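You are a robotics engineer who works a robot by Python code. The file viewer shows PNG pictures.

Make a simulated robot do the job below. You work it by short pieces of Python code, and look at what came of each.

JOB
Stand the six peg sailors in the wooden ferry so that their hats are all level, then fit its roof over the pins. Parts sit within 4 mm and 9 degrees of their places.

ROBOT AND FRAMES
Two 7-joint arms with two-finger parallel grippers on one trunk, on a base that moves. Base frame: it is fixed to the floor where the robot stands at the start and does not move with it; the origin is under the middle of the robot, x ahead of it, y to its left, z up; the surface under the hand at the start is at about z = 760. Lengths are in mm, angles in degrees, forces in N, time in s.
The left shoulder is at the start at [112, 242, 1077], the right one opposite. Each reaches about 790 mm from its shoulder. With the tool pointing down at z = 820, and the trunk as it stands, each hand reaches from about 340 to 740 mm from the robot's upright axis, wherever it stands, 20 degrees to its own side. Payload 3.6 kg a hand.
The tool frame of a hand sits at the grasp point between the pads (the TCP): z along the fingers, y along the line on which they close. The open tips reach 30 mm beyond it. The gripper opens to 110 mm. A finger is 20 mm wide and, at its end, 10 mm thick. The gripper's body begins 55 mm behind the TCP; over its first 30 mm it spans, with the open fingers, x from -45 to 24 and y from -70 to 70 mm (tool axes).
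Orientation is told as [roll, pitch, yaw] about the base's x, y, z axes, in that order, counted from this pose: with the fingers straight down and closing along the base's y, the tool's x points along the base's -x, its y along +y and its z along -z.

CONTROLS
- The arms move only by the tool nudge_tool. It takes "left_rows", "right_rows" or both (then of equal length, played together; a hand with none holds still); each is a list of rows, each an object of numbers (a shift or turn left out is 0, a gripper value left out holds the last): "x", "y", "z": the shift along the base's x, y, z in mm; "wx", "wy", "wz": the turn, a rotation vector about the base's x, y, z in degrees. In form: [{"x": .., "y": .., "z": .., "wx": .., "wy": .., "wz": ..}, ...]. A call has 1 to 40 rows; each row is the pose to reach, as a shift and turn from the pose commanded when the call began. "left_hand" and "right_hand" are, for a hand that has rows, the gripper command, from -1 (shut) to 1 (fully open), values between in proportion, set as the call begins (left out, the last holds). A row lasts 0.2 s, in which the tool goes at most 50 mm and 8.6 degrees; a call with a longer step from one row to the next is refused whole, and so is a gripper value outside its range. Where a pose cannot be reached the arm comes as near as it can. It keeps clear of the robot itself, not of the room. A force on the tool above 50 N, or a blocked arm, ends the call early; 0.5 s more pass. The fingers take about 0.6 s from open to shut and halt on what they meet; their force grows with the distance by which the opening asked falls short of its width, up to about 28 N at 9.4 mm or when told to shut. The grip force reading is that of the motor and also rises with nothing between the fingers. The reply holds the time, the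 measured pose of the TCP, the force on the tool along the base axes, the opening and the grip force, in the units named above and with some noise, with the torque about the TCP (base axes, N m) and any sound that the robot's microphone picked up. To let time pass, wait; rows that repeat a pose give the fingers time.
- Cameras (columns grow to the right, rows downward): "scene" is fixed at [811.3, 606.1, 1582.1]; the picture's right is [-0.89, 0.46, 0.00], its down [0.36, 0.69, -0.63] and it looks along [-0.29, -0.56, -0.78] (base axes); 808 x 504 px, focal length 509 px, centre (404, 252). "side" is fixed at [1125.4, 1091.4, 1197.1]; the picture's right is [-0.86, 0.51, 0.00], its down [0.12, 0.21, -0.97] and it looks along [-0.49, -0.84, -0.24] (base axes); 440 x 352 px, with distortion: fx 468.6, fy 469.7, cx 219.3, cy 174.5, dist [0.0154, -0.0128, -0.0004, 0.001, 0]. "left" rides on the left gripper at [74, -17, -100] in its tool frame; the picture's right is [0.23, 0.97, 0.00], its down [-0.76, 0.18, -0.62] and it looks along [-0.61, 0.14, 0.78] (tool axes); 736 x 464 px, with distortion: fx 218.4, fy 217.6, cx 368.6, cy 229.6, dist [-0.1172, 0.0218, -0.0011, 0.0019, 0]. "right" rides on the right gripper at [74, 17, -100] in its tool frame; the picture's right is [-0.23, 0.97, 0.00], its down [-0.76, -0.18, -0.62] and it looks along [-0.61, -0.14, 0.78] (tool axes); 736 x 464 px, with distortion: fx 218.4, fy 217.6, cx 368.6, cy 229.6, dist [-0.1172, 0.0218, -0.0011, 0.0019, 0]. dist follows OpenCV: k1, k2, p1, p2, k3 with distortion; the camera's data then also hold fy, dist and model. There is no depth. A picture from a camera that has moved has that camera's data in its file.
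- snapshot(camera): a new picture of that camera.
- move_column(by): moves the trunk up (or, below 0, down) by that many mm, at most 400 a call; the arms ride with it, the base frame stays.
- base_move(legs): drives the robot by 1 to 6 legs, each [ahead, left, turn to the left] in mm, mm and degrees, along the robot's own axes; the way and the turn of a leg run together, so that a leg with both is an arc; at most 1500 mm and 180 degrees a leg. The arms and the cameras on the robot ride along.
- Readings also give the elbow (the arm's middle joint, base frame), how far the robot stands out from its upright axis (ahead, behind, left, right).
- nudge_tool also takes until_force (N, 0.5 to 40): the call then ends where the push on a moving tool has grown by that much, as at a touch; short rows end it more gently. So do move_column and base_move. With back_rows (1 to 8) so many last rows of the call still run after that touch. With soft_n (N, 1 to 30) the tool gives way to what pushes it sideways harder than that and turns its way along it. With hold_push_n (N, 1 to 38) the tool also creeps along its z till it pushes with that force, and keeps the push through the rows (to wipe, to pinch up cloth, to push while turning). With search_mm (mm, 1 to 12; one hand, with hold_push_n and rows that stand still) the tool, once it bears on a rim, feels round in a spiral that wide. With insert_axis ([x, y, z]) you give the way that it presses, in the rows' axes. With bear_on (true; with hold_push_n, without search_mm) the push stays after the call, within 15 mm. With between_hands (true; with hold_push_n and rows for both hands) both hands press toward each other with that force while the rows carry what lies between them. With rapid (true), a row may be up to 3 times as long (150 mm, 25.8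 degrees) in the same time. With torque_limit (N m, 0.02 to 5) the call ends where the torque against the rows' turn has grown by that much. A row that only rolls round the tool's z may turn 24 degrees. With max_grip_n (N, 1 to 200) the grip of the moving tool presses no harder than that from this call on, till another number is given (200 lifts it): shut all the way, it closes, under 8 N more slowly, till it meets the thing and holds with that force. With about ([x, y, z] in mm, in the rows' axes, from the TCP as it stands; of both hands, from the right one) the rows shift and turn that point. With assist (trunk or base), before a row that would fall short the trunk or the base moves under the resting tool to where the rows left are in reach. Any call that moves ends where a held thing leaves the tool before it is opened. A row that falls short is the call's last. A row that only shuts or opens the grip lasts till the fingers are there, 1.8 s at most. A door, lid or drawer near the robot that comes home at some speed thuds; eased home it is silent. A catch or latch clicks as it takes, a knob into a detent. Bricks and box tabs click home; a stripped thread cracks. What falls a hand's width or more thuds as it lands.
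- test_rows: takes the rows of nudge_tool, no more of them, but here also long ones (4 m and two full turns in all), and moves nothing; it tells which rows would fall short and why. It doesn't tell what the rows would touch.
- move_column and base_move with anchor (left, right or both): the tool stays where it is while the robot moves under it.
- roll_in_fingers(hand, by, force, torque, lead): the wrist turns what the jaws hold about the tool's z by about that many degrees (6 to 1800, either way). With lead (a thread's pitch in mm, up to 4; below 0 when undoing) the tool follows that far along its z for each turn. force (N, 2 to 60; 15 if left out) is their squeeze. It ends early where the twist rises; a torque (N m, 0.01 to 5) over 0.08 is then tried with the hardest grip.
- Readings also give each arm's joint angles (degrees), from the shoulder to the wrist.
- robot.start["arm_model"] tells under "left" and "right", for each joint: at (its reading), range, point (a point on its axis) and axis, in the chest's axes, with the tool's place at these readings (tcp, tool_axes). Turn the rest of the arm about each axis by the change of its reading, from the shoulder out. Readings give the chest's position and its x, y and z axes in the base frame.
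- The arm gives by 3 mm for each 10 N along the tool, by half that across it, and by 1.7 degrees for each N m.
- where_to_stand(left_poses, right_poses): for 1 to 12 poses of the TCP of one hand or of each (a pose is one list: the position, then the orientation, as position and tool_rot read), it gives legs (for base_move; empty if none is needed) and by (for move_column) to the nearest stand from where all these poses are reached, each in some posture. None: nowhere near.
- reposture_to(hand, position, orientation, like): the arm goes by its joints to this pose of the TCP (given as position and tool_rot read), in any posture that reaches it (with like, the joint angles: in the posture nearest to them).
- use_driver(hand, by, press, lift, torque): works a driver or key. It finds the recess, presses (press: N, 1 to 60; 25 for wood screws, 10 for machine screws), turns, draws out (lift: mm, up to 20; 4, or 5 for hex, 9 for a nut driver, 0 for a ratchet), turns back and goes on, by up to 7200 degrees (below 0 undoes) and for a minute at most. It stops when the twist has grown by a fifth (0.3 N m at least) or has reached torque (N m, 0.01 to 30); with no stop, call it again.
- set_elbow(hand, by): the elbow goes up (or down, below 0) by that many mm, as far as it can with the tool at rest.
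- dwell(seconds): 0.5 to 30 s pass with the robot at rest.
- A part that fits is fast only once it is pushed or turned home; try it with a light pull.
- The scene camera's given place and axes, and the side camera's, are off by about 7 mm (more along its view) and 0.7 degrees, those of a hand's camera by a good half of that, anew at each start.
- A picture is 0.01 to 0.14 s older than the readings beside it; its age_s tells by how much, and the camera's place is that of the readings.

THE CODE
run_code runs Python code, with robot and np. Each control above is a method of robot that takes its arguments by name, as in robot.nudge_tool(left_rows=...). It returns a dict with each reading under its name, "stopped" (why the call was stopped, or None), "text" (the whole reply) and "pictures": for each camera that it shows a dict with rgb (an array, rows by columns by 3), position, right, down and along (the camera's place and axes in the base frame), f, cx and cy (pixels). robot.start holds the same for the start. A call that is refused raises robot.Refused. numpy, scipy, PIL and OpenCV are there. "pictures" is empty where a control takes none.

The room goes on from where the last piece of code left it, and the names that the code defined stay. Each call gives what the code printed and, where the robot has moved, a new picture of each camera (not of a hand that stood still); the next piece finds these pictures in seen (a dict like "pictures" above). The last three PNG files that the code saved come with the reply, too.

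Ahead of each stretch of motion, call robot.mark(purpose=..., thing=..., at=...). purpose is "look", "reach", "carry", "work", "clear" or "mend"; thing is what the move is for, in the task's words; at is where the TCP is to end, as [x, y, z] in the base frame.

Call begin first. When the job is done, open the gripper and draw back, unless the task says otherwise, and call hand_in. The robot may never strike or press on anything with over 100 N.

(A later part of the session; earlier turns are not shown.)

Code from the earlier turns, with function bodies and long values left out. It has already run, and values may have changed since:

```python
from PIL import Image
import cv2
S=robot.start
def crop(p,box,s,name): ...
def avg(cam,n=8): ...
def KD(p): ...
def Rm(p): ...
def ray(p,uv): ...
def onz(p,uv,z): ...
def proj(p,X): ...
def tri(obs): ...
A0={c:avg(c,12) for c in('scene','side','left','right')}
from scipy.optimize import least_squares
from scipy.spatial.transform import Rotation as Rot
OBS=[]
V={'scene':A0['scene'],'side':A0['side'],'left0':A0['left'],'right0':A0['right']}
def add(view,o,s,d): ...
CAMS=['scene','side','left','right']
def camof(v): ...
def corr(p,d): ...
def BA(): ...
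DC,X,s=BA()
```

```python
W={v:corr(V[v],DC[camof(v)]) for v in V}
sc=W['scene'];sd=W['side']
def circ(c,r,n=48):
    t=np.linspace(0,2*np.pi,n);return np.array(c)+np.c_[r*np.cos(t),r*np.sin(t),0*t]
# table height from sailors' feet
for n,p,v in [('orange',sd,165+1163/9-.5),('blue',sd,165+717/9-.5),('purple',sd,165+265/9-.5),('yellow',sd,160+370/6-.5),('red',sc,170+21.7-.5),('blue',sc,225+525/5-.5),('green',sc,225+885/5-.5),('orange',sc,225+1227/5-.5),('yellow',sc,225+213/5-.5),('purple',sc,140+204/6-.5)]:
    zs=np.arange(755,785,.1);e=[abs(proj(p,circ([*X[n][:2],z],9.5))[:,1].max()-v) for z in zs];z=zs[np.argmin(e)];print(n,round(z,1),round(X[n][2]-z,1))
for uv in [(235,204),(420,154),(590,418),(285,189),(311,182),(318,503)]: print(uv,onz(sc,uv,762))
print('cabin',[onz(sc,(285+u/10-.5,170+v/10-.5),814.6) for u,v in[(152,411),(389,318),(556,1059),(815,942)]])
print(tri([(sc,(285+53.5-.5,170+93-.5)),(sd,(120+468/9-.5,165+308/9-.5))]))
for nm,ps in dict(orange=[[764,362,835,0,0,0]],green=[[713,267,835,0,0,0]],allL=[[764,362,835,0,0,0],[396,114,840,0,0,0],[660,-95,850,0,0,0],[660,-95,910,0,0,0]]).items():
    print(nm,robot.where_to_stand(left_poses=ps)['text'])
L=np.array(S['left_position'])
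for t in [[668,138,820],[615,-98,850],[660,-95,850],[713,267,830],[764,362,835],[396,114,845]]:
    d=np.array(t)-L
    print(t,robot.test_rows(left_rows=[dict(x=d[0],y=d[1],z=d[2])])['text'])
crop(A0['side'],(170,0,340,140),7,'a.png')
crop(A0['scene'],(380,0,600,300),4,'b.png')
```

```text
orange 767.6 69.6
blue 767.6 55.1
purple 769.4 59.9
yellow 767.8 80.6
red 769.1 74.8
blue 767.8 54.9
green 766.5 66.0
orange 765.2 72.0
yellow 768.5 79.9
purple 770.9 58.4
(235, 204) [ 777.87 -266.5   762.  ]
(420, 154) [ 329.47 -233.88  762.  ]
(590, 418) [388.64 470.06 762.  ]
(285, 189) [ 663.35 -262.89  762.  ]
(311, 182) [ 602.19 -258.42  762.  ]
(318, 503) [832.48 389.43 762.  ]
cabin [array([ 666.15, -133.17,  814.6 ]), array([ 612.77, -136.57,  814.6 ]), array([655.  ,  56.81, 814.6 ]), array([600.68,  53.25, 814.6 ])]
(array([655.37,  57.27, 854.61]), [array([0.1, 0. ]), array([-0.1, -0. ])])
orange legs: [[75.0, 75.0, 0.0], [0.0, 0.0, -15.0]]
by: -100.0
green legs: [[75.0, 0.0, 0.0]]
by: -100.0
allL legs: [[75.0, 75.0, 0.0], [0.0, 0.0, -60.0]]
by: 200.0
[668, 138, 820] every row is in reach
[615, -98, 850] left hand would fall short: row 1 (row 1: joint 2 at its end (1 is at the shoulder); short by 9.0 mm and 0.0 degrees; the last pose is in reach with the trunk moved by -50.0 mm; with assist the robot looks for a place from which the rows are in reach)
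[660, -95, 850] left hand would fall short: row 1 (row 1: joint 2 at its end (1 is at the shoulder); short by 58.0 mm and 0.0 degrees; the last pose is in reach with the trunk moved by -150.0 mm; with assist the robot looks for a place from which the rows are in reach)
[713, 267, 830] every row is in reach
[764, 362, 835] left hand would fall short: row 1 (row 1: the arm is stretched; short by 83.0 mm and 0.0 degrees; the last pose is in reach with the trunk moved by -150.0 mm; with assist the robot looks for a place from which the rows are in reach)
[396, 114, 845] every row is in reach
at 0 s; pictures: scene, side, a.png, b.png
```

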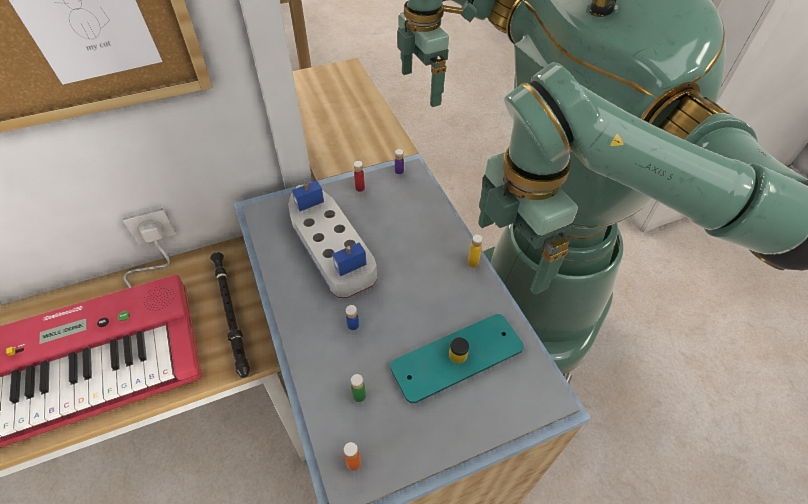

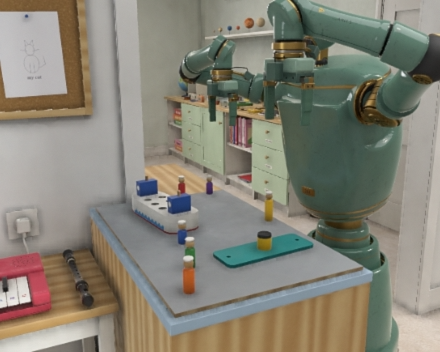

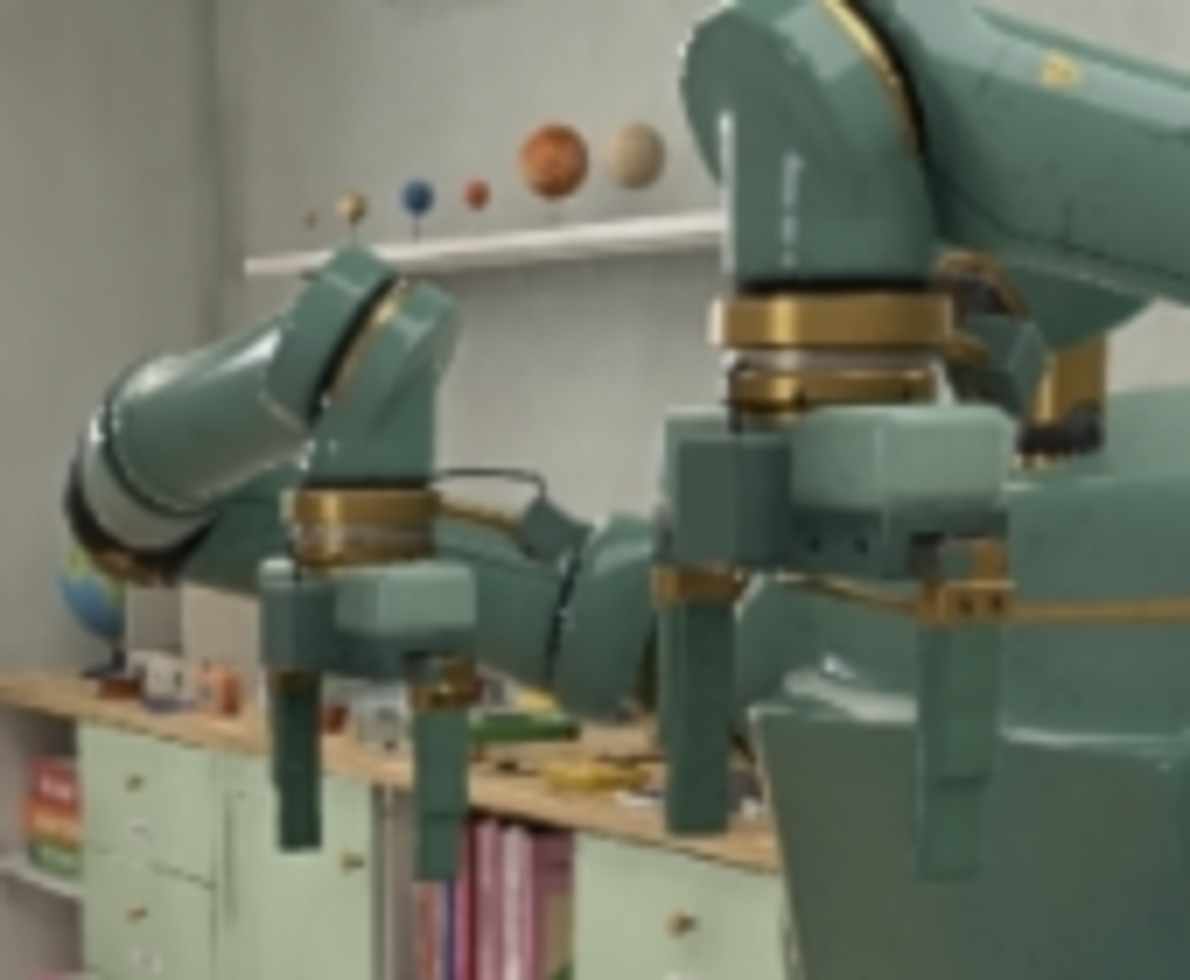

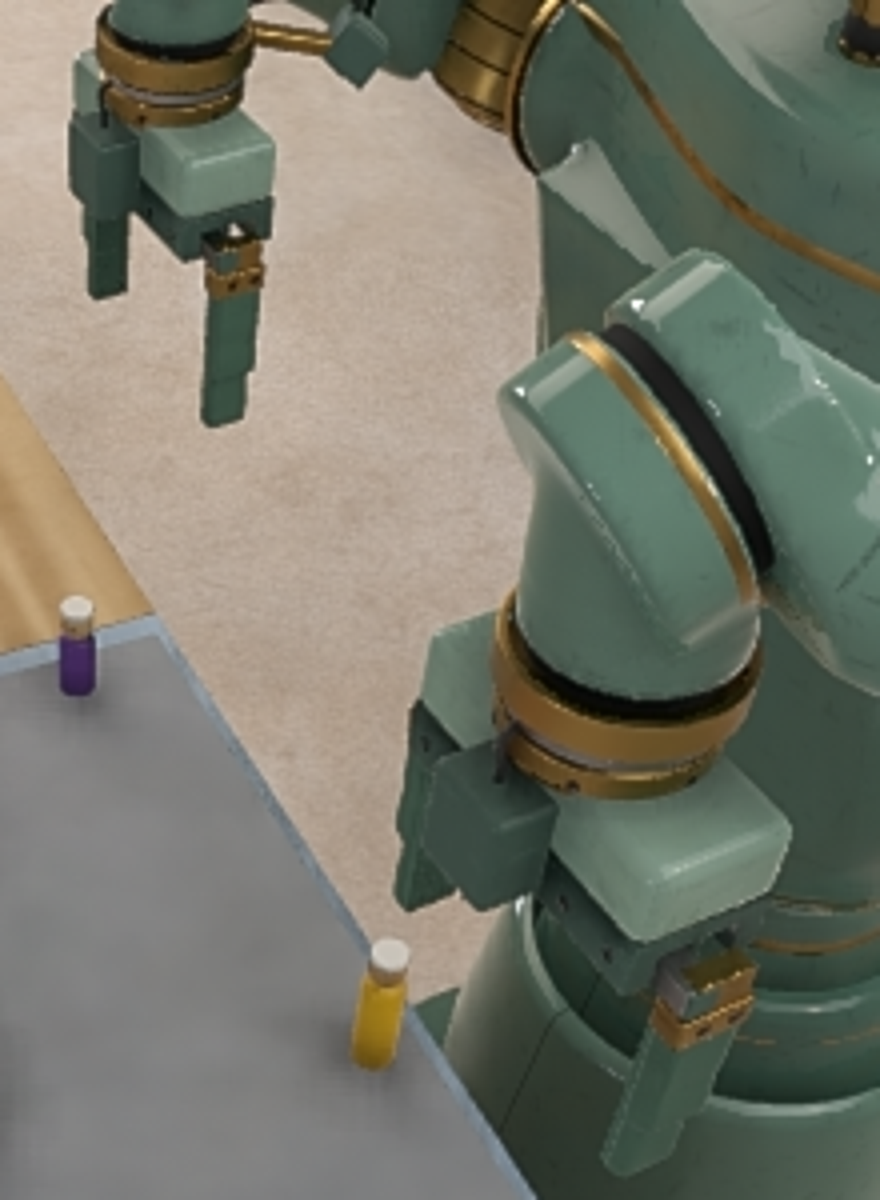

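```python
from scipy.ndimage import gaussian_filter1d
CMD={h:np.r_[S[h+'_position'],S[h+'_tool_rot'][2]] for h in('left','right')}
def gap(g): return g/55.-1
def plan(h,wps,step=38,rstep=7.5,blend=12):
    P=np.array([CMD[h]]+[list(w) for w in wps],float)
    seg=np.array([max(np.linalg.norm(d[:3]),abs(d[3])*step/rstep,1e-6) for d in np.diff(P,axis=0)])
    s=np.r_[0,np.cumsum(seg)];L=s[-1];n=max(int(L),4)+1;t=np.linspace(0,L,n)
    Q=np.array([np.interp(t,s,P[:,k]) for k in range(4)]).T
    if len(wps)>1 and blend:
        m=min(n-1,4*blend);E=np.r_[2*Q[0]-Q[m:0:-1],Q,2*Q[-1]-Q[-2:-m-2:-1]]
        Q=gaussian_filter1d(E,blend,axis=0)[m:m+n];Q[-1]=P[-1]
    N=1
    while True:
        i=np.arange(N);w=np.minimum(1,np.minimum((i+1)/3.,(N-i)/3.5))
        if w.sum()*step>=L:break
        N+=1
    u=np.cumsum(w)/w.sum()*L
    R=np.array([np.interp(u,t,Q[:,k]) for k in range(4)]).T
    return [dict(zip(('x','y','z','wz'),map(float,r-CMD[h]))) for r in R],R
def show(r,h):
    print('t',r['time_s'],'stop',r['stopped'],'| pos',r[h+'_position'],'rot',r[h+'_tool_rot'],'F',r[h+'_ft_force'],'gap',r[h+'_finger_gap'],'grip',r[h+'_grip_force'],'q',r[h+'_joint angles'],'elbow',r[h+'_elbow'],'chest',r.get('chest position'))
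    for l in r['text'].split('\n'):
        if 'sound' in l.lower() or 'short' in l.lower() or 'heard' in l.lower(): print('   ',l)
def go(h,wps,g=None,step=38,blend=12,hold=0,**kw):
    global last
    rows,R=plan(h,wps,step=step,blend=blend);rows+= [rows[-1]]*hold
    a={h+'_rows':rows}
    if g is not None:a[h+'_hand']=gap(g)
    r=last=robot.nudge_tool(**a,**kw)
    CMD[h]=R[-1].copy()
    if r['stopped']: CMD[h]=np.r_[r[h+'_position'],r[h+'_tool_rot'][2]]
    show(r,h);return r
def test(h,wps):
    rows=[dict(zip(('x','y','z','wz'),map(float,np.array(w)-CMD[h]))) for w in wps]
    print(robot.test_rows(**{h+'_rows':rows})['text'])
test('right',[[407.5,-194.4,875,0],[407.5,-194.4,824,0],[407.5,-194.4,920,0],[657.8,-49.7,920,3.5],[657.8,-49.7,848,3.5]])
for n in('F0','F2','N1','N2'): test('right',[[512,-183,840,0],[512,-183,930,0],[*X[n][:2],940,3.5],[*X[n][:2],848,3.5]])
print(plan('right',[[407.5,-194.4,930,0],[407.5,-194.4,872,0]])[1])
robot.mark(purpose='reach',thing='purple peg sailor',at=[407.5,-194.4,824])
r=go('right',[[407.5,-194.4,930,0],[407.5,-194.4,872,0]],g=50)
V['right1']=avg('right',6)
crop(V['right1'],(300,130,460,290),7,'a.png')
print(proj(corr(V['right1'],DC['right']),X['purple']))
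```

```text
right hand would fall short: row 4 (row 4: joint 7 at its end (1 is at the shoulder); short by 4.0 mm and 0.0 degrees; another posture of the arm reaches the last pose; with assist the robot looks for a place from which the rows are in reach)
right hand would fall short: row 3 (row 3: joint 7 at its end (1 is at the shoulder); short by 11.0 mm and 0.0 degrees; another posture of the arm reaches the last pose; with assist the robot looks for a place from which the rows are in reach)
right hand would fall short: row 3, 4 (row 3: joint 7 at its end (1 is at the shoulder); short by 17.0 mm and 0.0 degrees; another posture of the arm reaches the last pose; with assist the robot looks for a place from which the rows are in reach)
every row is in reach
every row is in reach
[[ 381.75 -167.94 1018.12    0.  ]
 [ 388.05 -174.41  996.57    0.  ]
 [ 397.49 -184.11  964.25    0.  ]
 [ 405.91 -192.76  931.63    0.  ]
 [ 407.49 -194.39  902.04    0.  ]
 [ 407.5  -194.4   882.01    0.  ]
 [ 407.5  -194.4   872.      0.  ]]
t 1.9 stop None | pos [406.7, -194.3, 871.3] rot [-0.1, 0.0, 0.0] F [0.5, 0.5, -0.4] gap 50.5 grip 0.1 q [104.0, 52.5, -92.4, 132.0, -126.4, 106.8, -134.4] elbow [326.1, -470.9, 1072.6] chest [93.3, -0.6, 1082.5]
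[[372.35 188.48]]
at 2 s; pictures: scene, right, side, a.png
```

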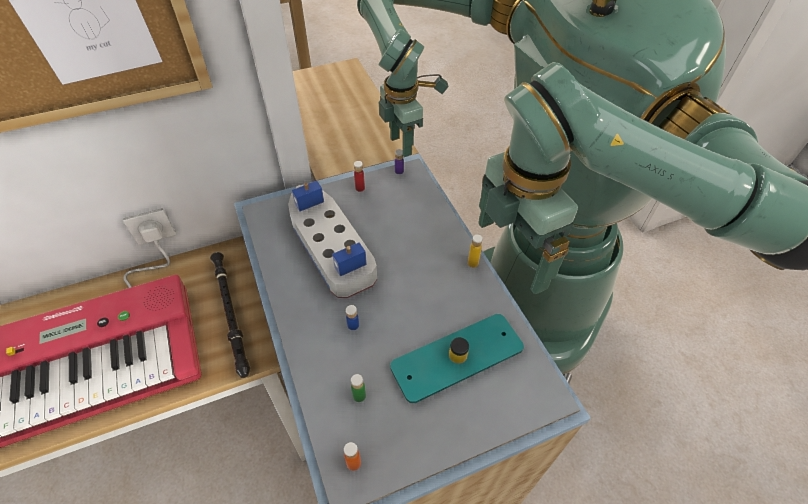

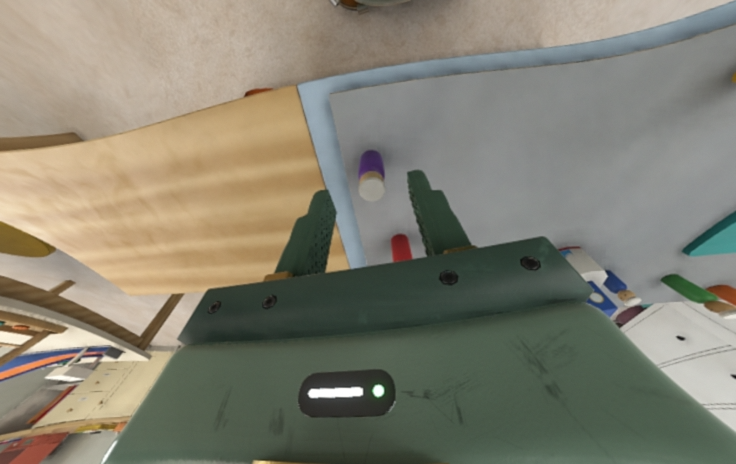

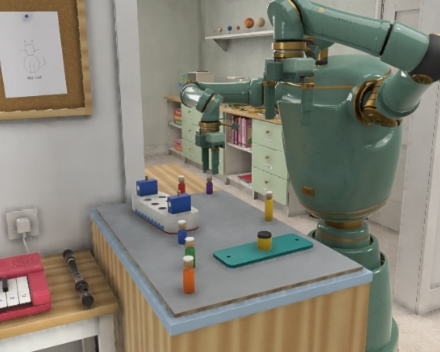

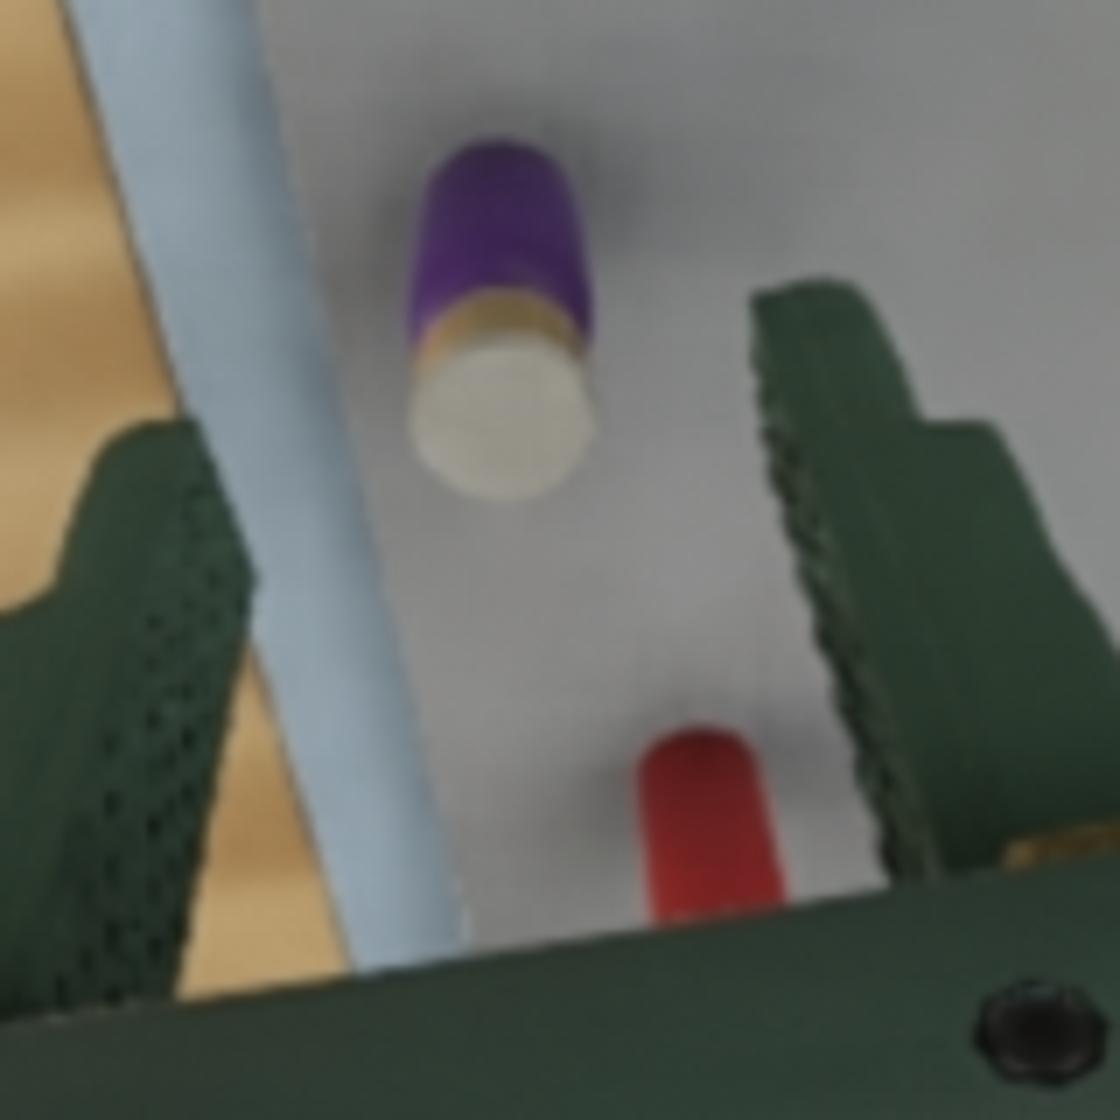

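```python
def toolR(r,h): return Rot.from_euler('xyz',r[h+'_tool_rot'],degrees=True).as_matrix()@np.diag([-1,1,-1.])
def T2B(r,h,x): return np.array(r[h+'_position'])+np.array(x,float)@toolR(r,h).T
add('right1',(300,130),7,dict(purple=(502,422)))
DC,X,s=BA();print(DC,X['purple'],X['F1'])
p=corr(V['right1'],DC['right'])
for x in [(10,25.2,30),(10,-25.2,30),(-10,-25.2,30)]:
    print(x,(proj(p,T2B(r,'right',x))+.5-[300,130])*7,(proj(V['right1'],T2B(r,'right',x))+.5-[300,130])*7)
p0=corr(V['right0'],DC['right'])
for x in [(10,55,30),(-10,55,30)]:
    print(x,(proj(p0,T2B(S,'right',x))+.5-[330,120])*7)
def overlay(p,box,s,name,curves,gain=1):
    im=np.clip(p['rgbf']*gain,0,255).astype(np.uint8)
    im=np.array(Image.fromarray(im).crop(box).resize(((box[2]-box[0])*s,(box[3]-box[1])*s),Image.BICUBIC))
    for c in curves:
        uv=(proj(p,c)+.5-box[:2])*s
        for q in uv: cv2.circle(im,tuple(int(round(a)) for a in q),1,(0,255,0),-1)
    Image.fromarray(im).save(name)
c=X['purple']
overlay(p,(330,135,420,215),12,'a.png',[circ(c,9.3),circ(c-[0,0,60],10.5),circ(c-[0,0,20],10.5)])
for yaw in(-15,-25,-41.5):
    test('right',[[407.5,-194.4,824,0],[407.5,-194.4,900,0],[560,-100,930,yaw],[657.8,-49.7,900,yaw],[657.8,-49.7,848,yaw]])
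```

```text
{'scene': array([ 0.42, -0.11,  3.31,  0.05, -0.16,  0.77]), 'side': array([ 1.72,  1.8 ,  2.2 , -0.09,  0.13, -0.41]), 'left': array([ 1.52,  0.17, -0.55,  0.1 ,  0.02, -0.45]), 'right': array([-0.97,  1.64,  0.84,  0.27,  0.19, -0.01])} [ 408.22 -195.2   830.19] [658.36 -50.26 815.45]
(10, 25.2, 30) [[753.52 313.25]] [[736.29 340.58]]
(10, -25.2, 30) [[229.52 424.82]] [[216.04 450.3 ]]
(-10, -25.2, 30) [[292.3  591.32]] [[279.05 614.61]]
(10, 55, 30) [[858.19 331.39]]
(-10, 55, 30) [[859.66 521.12]]
every row is in reach
every row is in reach
every row is in reach
at 2 s; pictures: scene, side, a.png
```

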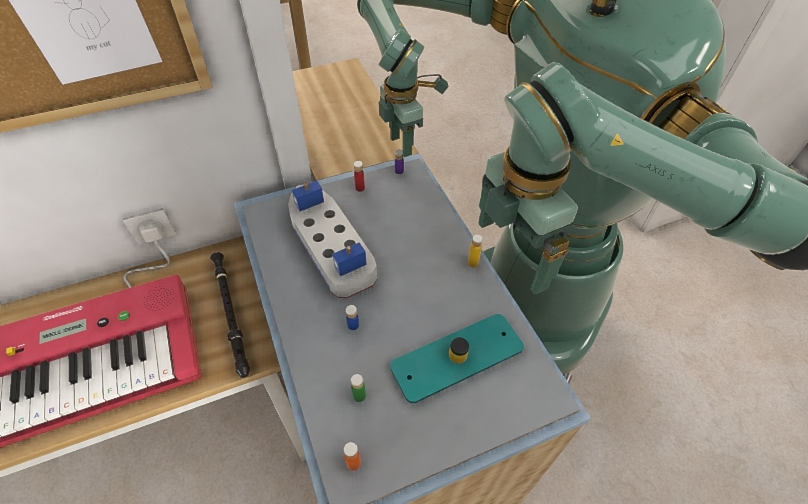

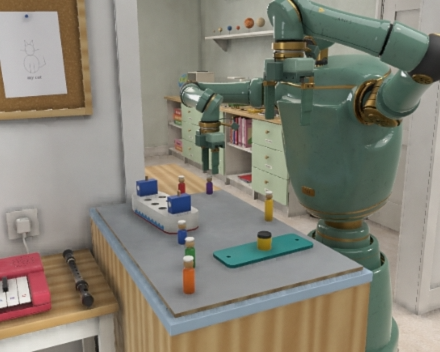

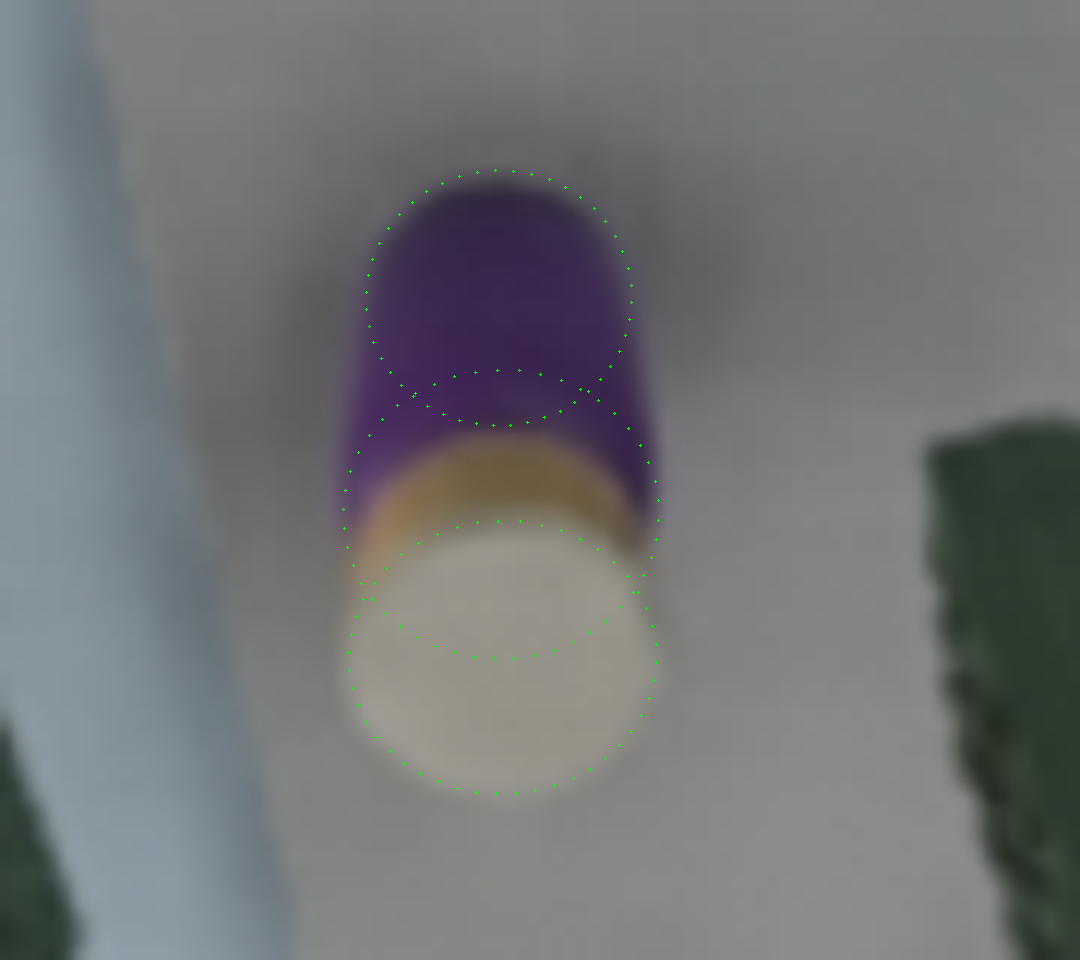

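```python
def mont(items,name,s=12,gam=.7):
    ims=[]
    for p,b in items:
        a=(255*(p['rgbf']/255)**gam).astype(np.uint8)
        ims.append(np.array(Image.fromarray(a).crop(b).resize(((b[2]-b[0])*s,(b[3]-b[1])*s),Image.BICUBIC)))
    Image.fromarray(np.hstack(ims)).save(name)
mont([(V['right0'],(260,190,310,240)),(V['right0'],(440,150,490,200))],'a.png')
mont([(V['left0'],(245,160,295,210)),(V['left0'],(425,190,475,240))],'b.png')
mont([(V['right1'],(300,180,350,230)),(V['right1'],(395,160,445,210))],'c.png')
```

```text
at 2 s; pictures: a.png, b.png, c.png
```

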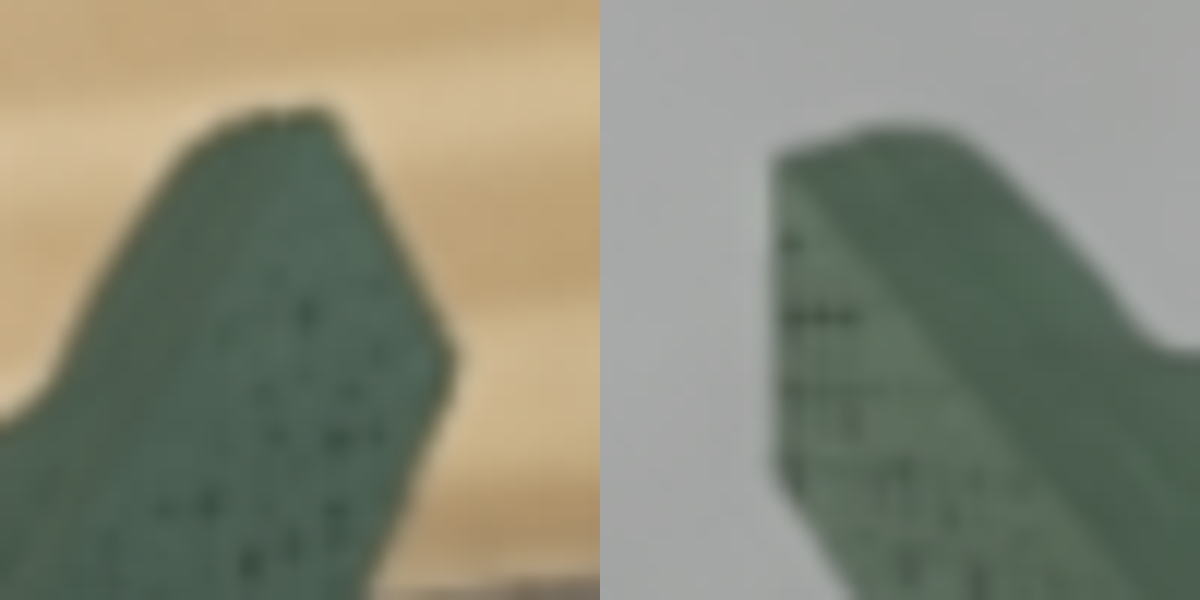

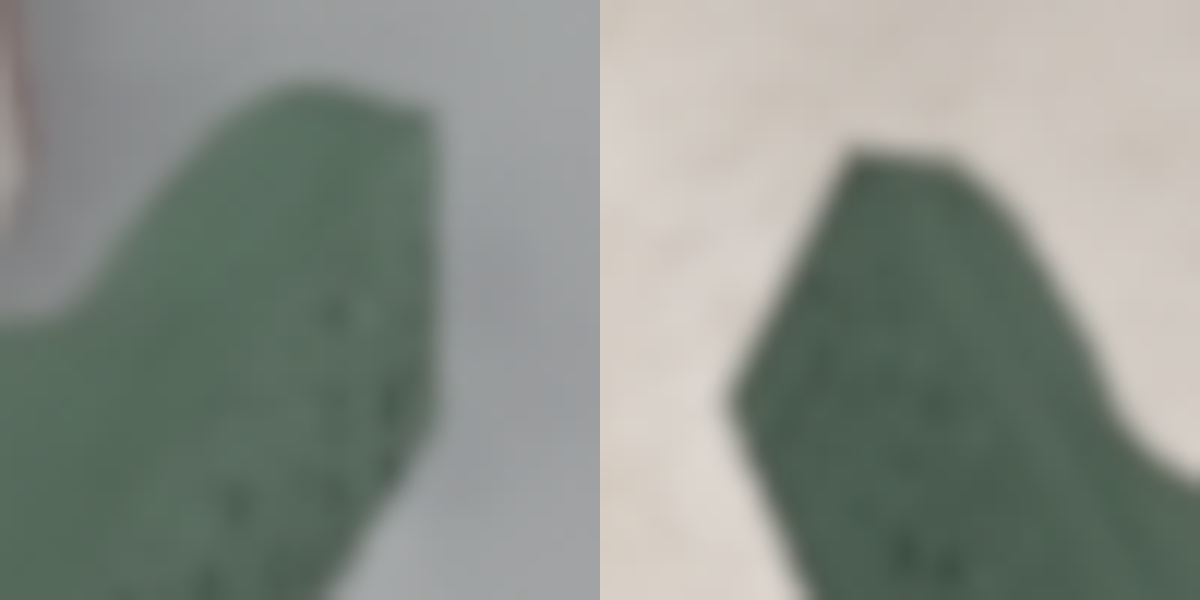

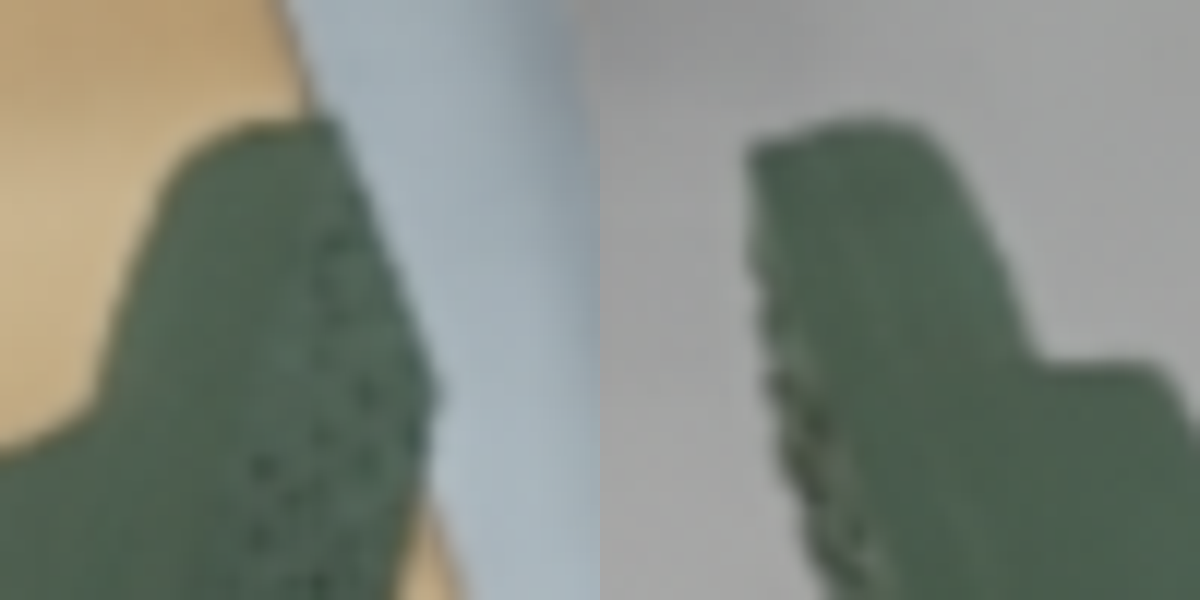

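```python
FING=[]
def addf(view,rr,h,o,s,side,near,far):
    for sx,uv in((1,near),(-1,far)):
        if uv: FING.append((view,rr,h,sx,side,np.array([o[0]+uv[0]/s-.5,o[1]+uv[1]/s-.5])))
r1=r
addf('right0',S,'right',(260,190),12,-1,(330,101),(464,360));addf('right0',S,'right',(440,150),12,1,(171,153),(173,476))
addf('left0',S,'left',(245,160),12,-1,(438,108),(441,426));addf('left0',S,'left',(425,190),12,1,(248,143),(120,403))
addf('right1',r1,'right',(300,180),12,-1,(338,113),(445,388));addf('right1',r1,'right',(395,160),12,1,(143,142),None)
HT=dict(blue=55,purple=60,green=65,orange=70,red=75,yellow=80)
HN=('N0','N1','N2','F0','F1','F2')
def BA():
    names=sorted({n for _,n,_ in OBS})
    X0=[tri([(V[v],uv) for v,m,uv in OBS if m==n])[0] for n in names]
    def f(x):
        D=x[:24].reshape(4,6);X=dict(zip(names,x[27:].reshape(-1,3)));e=x[24:27]
        W={v:corr(V[v],D[CAMS.index(camof(v))]) for v in V}
        r=[]
        for v in V:
            o=[(n,uv) for vv,n,uv in OBS if vv==v]
            if o: r.append(((proj(W[v],[X[n] for n,_ in o])-[uv for _,uv in o])/.3).ravel())
        for v,rr,h,sx,sy,uv in FING:
            r.append((proj(W[v],T2B(rr,h,[sx*(10+e[0]),sy*(rr[h+'_finger_gap']/2+e[1]),30+e[2]]))[0]-uv)/.4)
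        r.append(e/np.array([1,1,.7]))
        for i in range(4):
            s=1 if i<2 else .6
            r.append(D[i]/(np.array([4,4,6,.4,.4,.4])*s))
        hz=np.array([X[n][2] for n in HN]); r.append((hz-hz.mean())/.2)
        r.append([(X['rn'][2]-X['rf'][2])/.2,(X['pin0'][2]-X['pin1'][2])/.2])
        return np.concatenate(r)
    s=least_squares(f,np.r_[np.zeros(27),np.ravel(X0)],loss='soft_l1')
    return dict(zip(CAMS,s.x[:24].reshape(4,6))),dict(zip(names,s.x[27:].reshape(-1,3))),s
DC,X,s=BA();print(DC,s.x[24:27],np.sqrt(np.mean(s.fun**2)))
for n in X: print(n,X[n],X[n][2]-HT.get(n,np.nan))
print(s.fun[2*len(OBS):2*len(OBS)+2*len(FING)]*.4)
```

```text
{'scene': array([ 1.16,  1.05, -1.96,  0.05, -0.08,  0.84]), 'side': array([ 3.68,  1.1 , -2.96, -0.09,  0.24, -0.41]), 'left': array([ 3.9 ,  0.71, -2.14,  0.37, -0.01, -0.31]), 'right': array([-0.18,  3.96,  0.33,  0.27,  0.07,  0.06])} [-0.17  2.07  0.17] 0.805801772231341
F0 [663.58 -94.47 816.86] nan
F1 [660.62 -48.54 816.81] nan
F2 [658.07  -2.15 816.81] nan
N0 [617.7  -97.65 816.83] nan
N1 [614.84 -51.57 816.81] nan
N2 [611.78  -5.58 816.8 ] nan
blue [670.09 139.59 824.68] 769.6820354119443
fun [530.79 280.05 812.1 ] nan
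green [714.97 269.27 834.42] 769.4234342621188
orange [765.99 364.68 839.13] 769.1291174650439
pin0 [ 643.92 -145.27  871.18] nan
pin1 [631.84  44.84 871.17] nan
purple [ 410.14 -194.49  831.57] 771.5653259553128
red [ 515.02 -182.25  846.16] 771.1614289328935
rf [626.4  279.64 777.13] nan
rn [435.73 280.7  777.11] nan
yellow [398.13 115.37 849.99] 769.9936131625732
[-0.37  0.28 -0.17  0.55 -0.42  0.86 -0.5   0.75 -0.02  0.03 -0.04 -0.54  0.31  0.27 -0.01 -0.01  0.35 -1.27  0.42 -0.78  2.2  -0.9 ]
at 2 s; pictures: none, as the robot has not moved
```

```python
robot.mark(purpose='reach',thing='purple peg sailor',at=[410,-194.7,827.5])
r=go('right',[[410,-194.7,827.5,0]],step=25)
V['right2']=avg('right',4);r2=r
r=go('right',[CMD['right']],g=0)
V['right3']=avg('right',6);r3=r
mont([(V['right2'],(310,150,440,280)),(V['right3'],(310,150,440,280))],'a.png',s=6)
```

```text
t 3.5 stop None | pos [407.9, -193.1, 826.8] rot [0.0, 0.0, 0.0] F [-0.5, -0.6, 0.0] gap 50.5 grip 0.0 q [98.6, 51.8, -95.7, 130.4, -131.5, 101.9, -132.4] elbow [325.7, -466.6, 1050.3] chest [93.4, -0.7, 1082.5]
t 4.2 stop None | pos [406.8, -192.5, 827.7] rot [0.0, 0.0, 0.0] F [0.5, 0.7, 0.0] gap 20.6 grip 27.9 q [98.7, 51.8, -95.6, 130.4, -131.4, 102.0, -132.4] elbow [327.5, -469.2, 1050.2] chest [93.4, -0.7, 1082.5]
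at 4 s; pictures: scene, right, side, a.png
```

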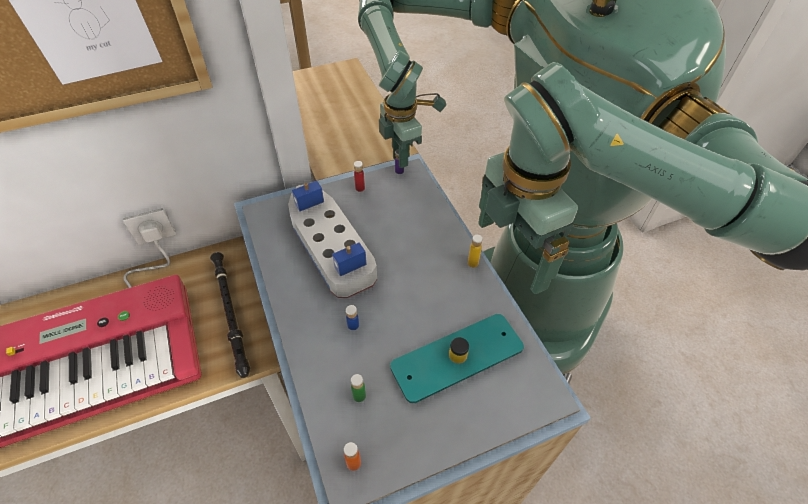

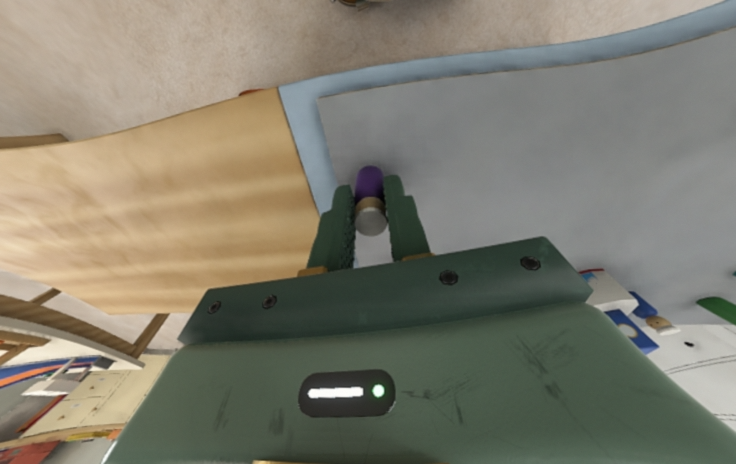

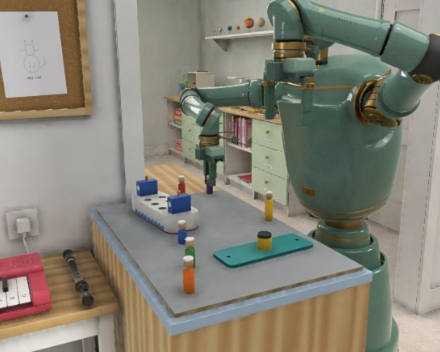

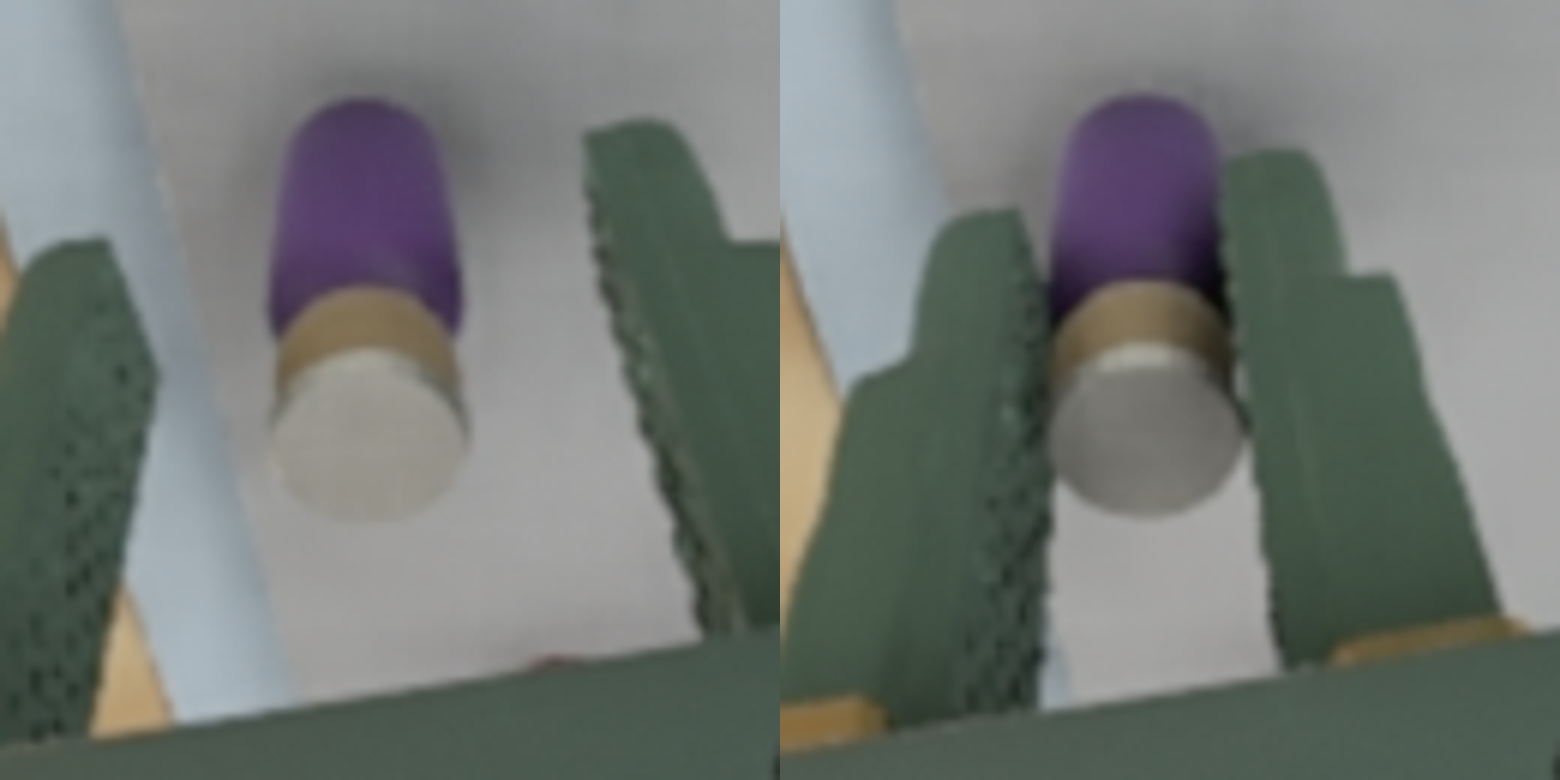

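```python
AM=S['arm_model']
def FK(rr,h,q=None):
    m=AM[h];q=rr[h+'_joint angles'] if q is None else q
    p=np.array(m['tcp'],float);R=np.array(m['tool_axes']).T.copy()
    R=np.eye(3)
    for j in range(6,-1,-1):
        Q=Rot.from_rotvec(np.radians(q[j]-m['at'][j])*np.array(m['axis'][j])).as_matrix();c=np.array(m['point'][j])
        p=c+Q@(p-c);R=Q@R
    C=np.array(rr['chest axes']).T
    return np.array(rr['chest position'])+C@p
for rr in(S,r1,r2,r3): print(rr['right_position'],FK(rr,'right'))
print(S['left_position'],FK(S,'left'),r1['left_position'],r2['left_position'],r3['left_position'])
for v in('right0','right1','right2','right3'):print(v,V[v]['position'],V[v]['along'])
for i in range(5):
    q=robot.snapshot(camera='right');print(q['pictures']['right']['position'],q.get('right_position'),q.get('time_s'))
print(r3['text'])
print([ (k,v['position']) for k,v in r3['pictures'].items()])
```

```text
[378.6, -164.7, 1028.9] [ 377.   -165.03 1029.39]
[406.7, -194.3, 871.3] [ 405.67 -194.43  872.03]
[407.9, -193.1, 826.8] [ 407.47 -193.98  828.23]
[406.8, -192.5, 827.7] [ 407.73 -193.9   829.2 ]
[495.0, 303.7, 1094.4] [ 495.22  302.35 1094.71] [494.6, 303.5, 1094.6] [494.7, 303.5, 1094.5] [494.7, 303.5, 1094.5]
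right0 [ 303.6 -147.  1127.8] [ 0.61 -0.14 -0.78]
right1 [ 332.5 -177.7  971.2] [ 0.6  -0.14 -0.78]
right2 [ 334.8 -175.9  927.6] [ 0.61 -0.14 -0.78]
right3 [ 335.7 -176.   927.8] [ 0.61 -0.14 -0.78]
[ 335.7 -176.   927.8] None None
[ 335.7 -176.   927.8] None None
[ 335.7 -176.   927.8] None None
[ 335.7 -176.   927.8] None None
[ 335.7 -176.   927.8] None None
time_s: 4.2
left_position: [494.7, 303.5, 1094.5]
left_tool_rot: [0.0, 0.1, 0.1]
left_ft_force: [0.5, 0.8, 0.5]
left_mean force: [-0.13, 0.15, -0.16]
left_moment: [0.02, -0.01, 0.01]
left_finger_gap: 110.0
left_grip_force: 0.0
left_joint angles: [140.1, 54.1, -99.2, 97.6, 163.8, -135.3, 95.8]
left_elbow: [283.2, 476.9, 1191.4]
right_position: [406.8, -192.5, 827.7]
right_tool_rot: [0.0, 0.0, 0.0]
right_ft_force: [0.5, 0.7, 0.0]
right_mean force: [-0.04, 0.03, 0.02]
right_moment: [0.03, 0.02, 0.05]
right_finger_gap: 20.6
right_grip_force: 27.9
right_joint angles: [98.7, 51.8, -95.6, 130.4, -131.4, 102.0, -132.4]
right_elbow: [327.5, -469.2, 1050.2]
right joints allow a turn about the tool's z of: [330.0, -50.0]
trunk travel left (down, up): [-195.0, 568.0]
robot x, y, heading: [3.7, -1.2, -0.3]
stands out: [548.0, 270.0, 547.0, 533.0]
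chest position: [93.4, -0.7, 1082.5]
chest axes: [[0.9662, 0.0, -0.2578], [0.0, 1.0, 0.0], [0.2578, 0.0, 0.9662]]
[]
at 4 s; pictures: none, as the robot has not moved
```

```python
def camtool(h):
    sg=1 if h=='right' else -1;a=np.radians(13.1)*sg;b=np.arccos(.7826)
    right=np.array([-np.sin(a),np.cos(a),0]);along=np.array([-np.cos(a)*np.sin(b),-np.sin(a)*np.sin(b),np.cos(b)])
    return np.array([right,np.cross(along,right),along]),np.array([74,17.2*sg,-100.])
def tool(p,h):
    Rc,t=camtool(h);U,_,Vt=np.linalg.svd(Rm(p));R=(U@Vt).T@Rc
    return np.array(p['position'])-R@t,R
def pose(p,h,g=None):
    t,R=tool(p,h);return {h+'_position':t,h+'_tool_rot':Rot.from_matrix(R@np.diag([-1,1,-1.])).as_euler('xyz',degrees=True),h+'_finger_gap':g}
FING=[(v,pose(V[v],h,rr[h+'_finger_gap']),h,sx,sy,uv) for v,rr,h,sx,sy,uv in FING]
OBS=[o for o in OBS if o[0]!='right1']
add('right1',(330,135),12,dict(purple=(503,665)))
add('right2',(310,150),6,dict(purple=(369,443)))
DC,X,s=BA();print(DC,s.x[24:27],np.sqrt(np.mean(s.fun**2)))
for n in X: print(n,X[n],X[n][2]-HT.get(n,np.nan))
print(s.fun[2*len(OBS):2*len(OBS)+2*len(FING)]*.4)
print(pose(V['right3'],'right'))
robot.mark(purpose='carry',thing='purple peg sailor',at=[660,-49,852])
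r=go('right',[[410,-194.7,890,0],[500,-125,915,-12],[600,-68,908,-22],[632,-57,893,-25]],blend=16)
V['right4']=avg('right',12);print(pose(V['right4'],'right'))
mont([(V['right4'],(260,90,480,270))],'a.png',s=6,gam=.6)
```

```text
{'scene': array([ 1.31,  0.48,  2.59,  0.16, -0.07,  0.85]), 'side': array([ 3.53,  1.11,  1.01,  0.01,  0.24, -0.35]), 'left': array([ 2.95, -0.3 ,  0.91,  0.27, -0.02, -0.38]), 'right': array([-0.61,  2.71,  3.64,  0.17, -0.08, -0.02])} [-0.36  0.85 -0.09] 0.683252706162228
F0 [663.15 -94.09 814.36] nan
F1 [660.21 -48.32 814.32] nan
F2 [657.61  -2.16 814.32] nan
N0 [617.4  -97.3  814.32] nan
N1 [614.58 -51.36 814.31] nan
N2 [611.54  -5.47 814.31] nan
blue [669.62 139.37 822.66] 767.6600782275627
fun [530.8  279.54 810.54] nan
green [714.31 268.63 832.61] 767.6073210417708
orange [765.15 363.78 837.49] 767.4934829017518
pin0 [ 643.55 -144.57  868.71] nan
pin1 [631.54  44.85 868.72] nan
purple [ 410.65 -193.28  829.03] 769.026528118946
red [ 515.03 -181.79  843.34] 768.3444352209672
rf [626.05 279.14 775.66] nan
rn [436.04 280.35 775.66] nan
yellow [398.62 115.27 847.79] 767.7921462569954
[-0.02 -0.17  0.22  0.21  0.1   0.01  0.    0.    0.01  0.18  0.05 -0.38  0.13  0.1  -0.13 -0.12 -0.16 -0.43 -0.04  0.12 -0.08  0.32]
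{'right_position': array([ 409.57, -193.35,  827.73]), 'right_tool_rot': array([-0.1 ,  0.08,  0.03]), 'right_finger_gap': None}
t 7.0 stop None | pos [631.7, -54.5, 892.2] rot [-0.1, 0.0, -25.1] F [0.9, 0.3, -0.2] gap 20.6 grip 28.2 q [106.9, 8.5, -92.2, 59.1, -122.3, 108.7, -139.3] elbow [423.1, -260.8, 1084.8] chest [93.7, -0.5, 1082.0]
{'right_position': array([630.94, -55.38, 893.74]), 'right_tool_rot': array([ -0.05,   0.06, -25.16]), 'right_finger_gap': None}
at 7 s; pictures: scene, right, side, a.png
```

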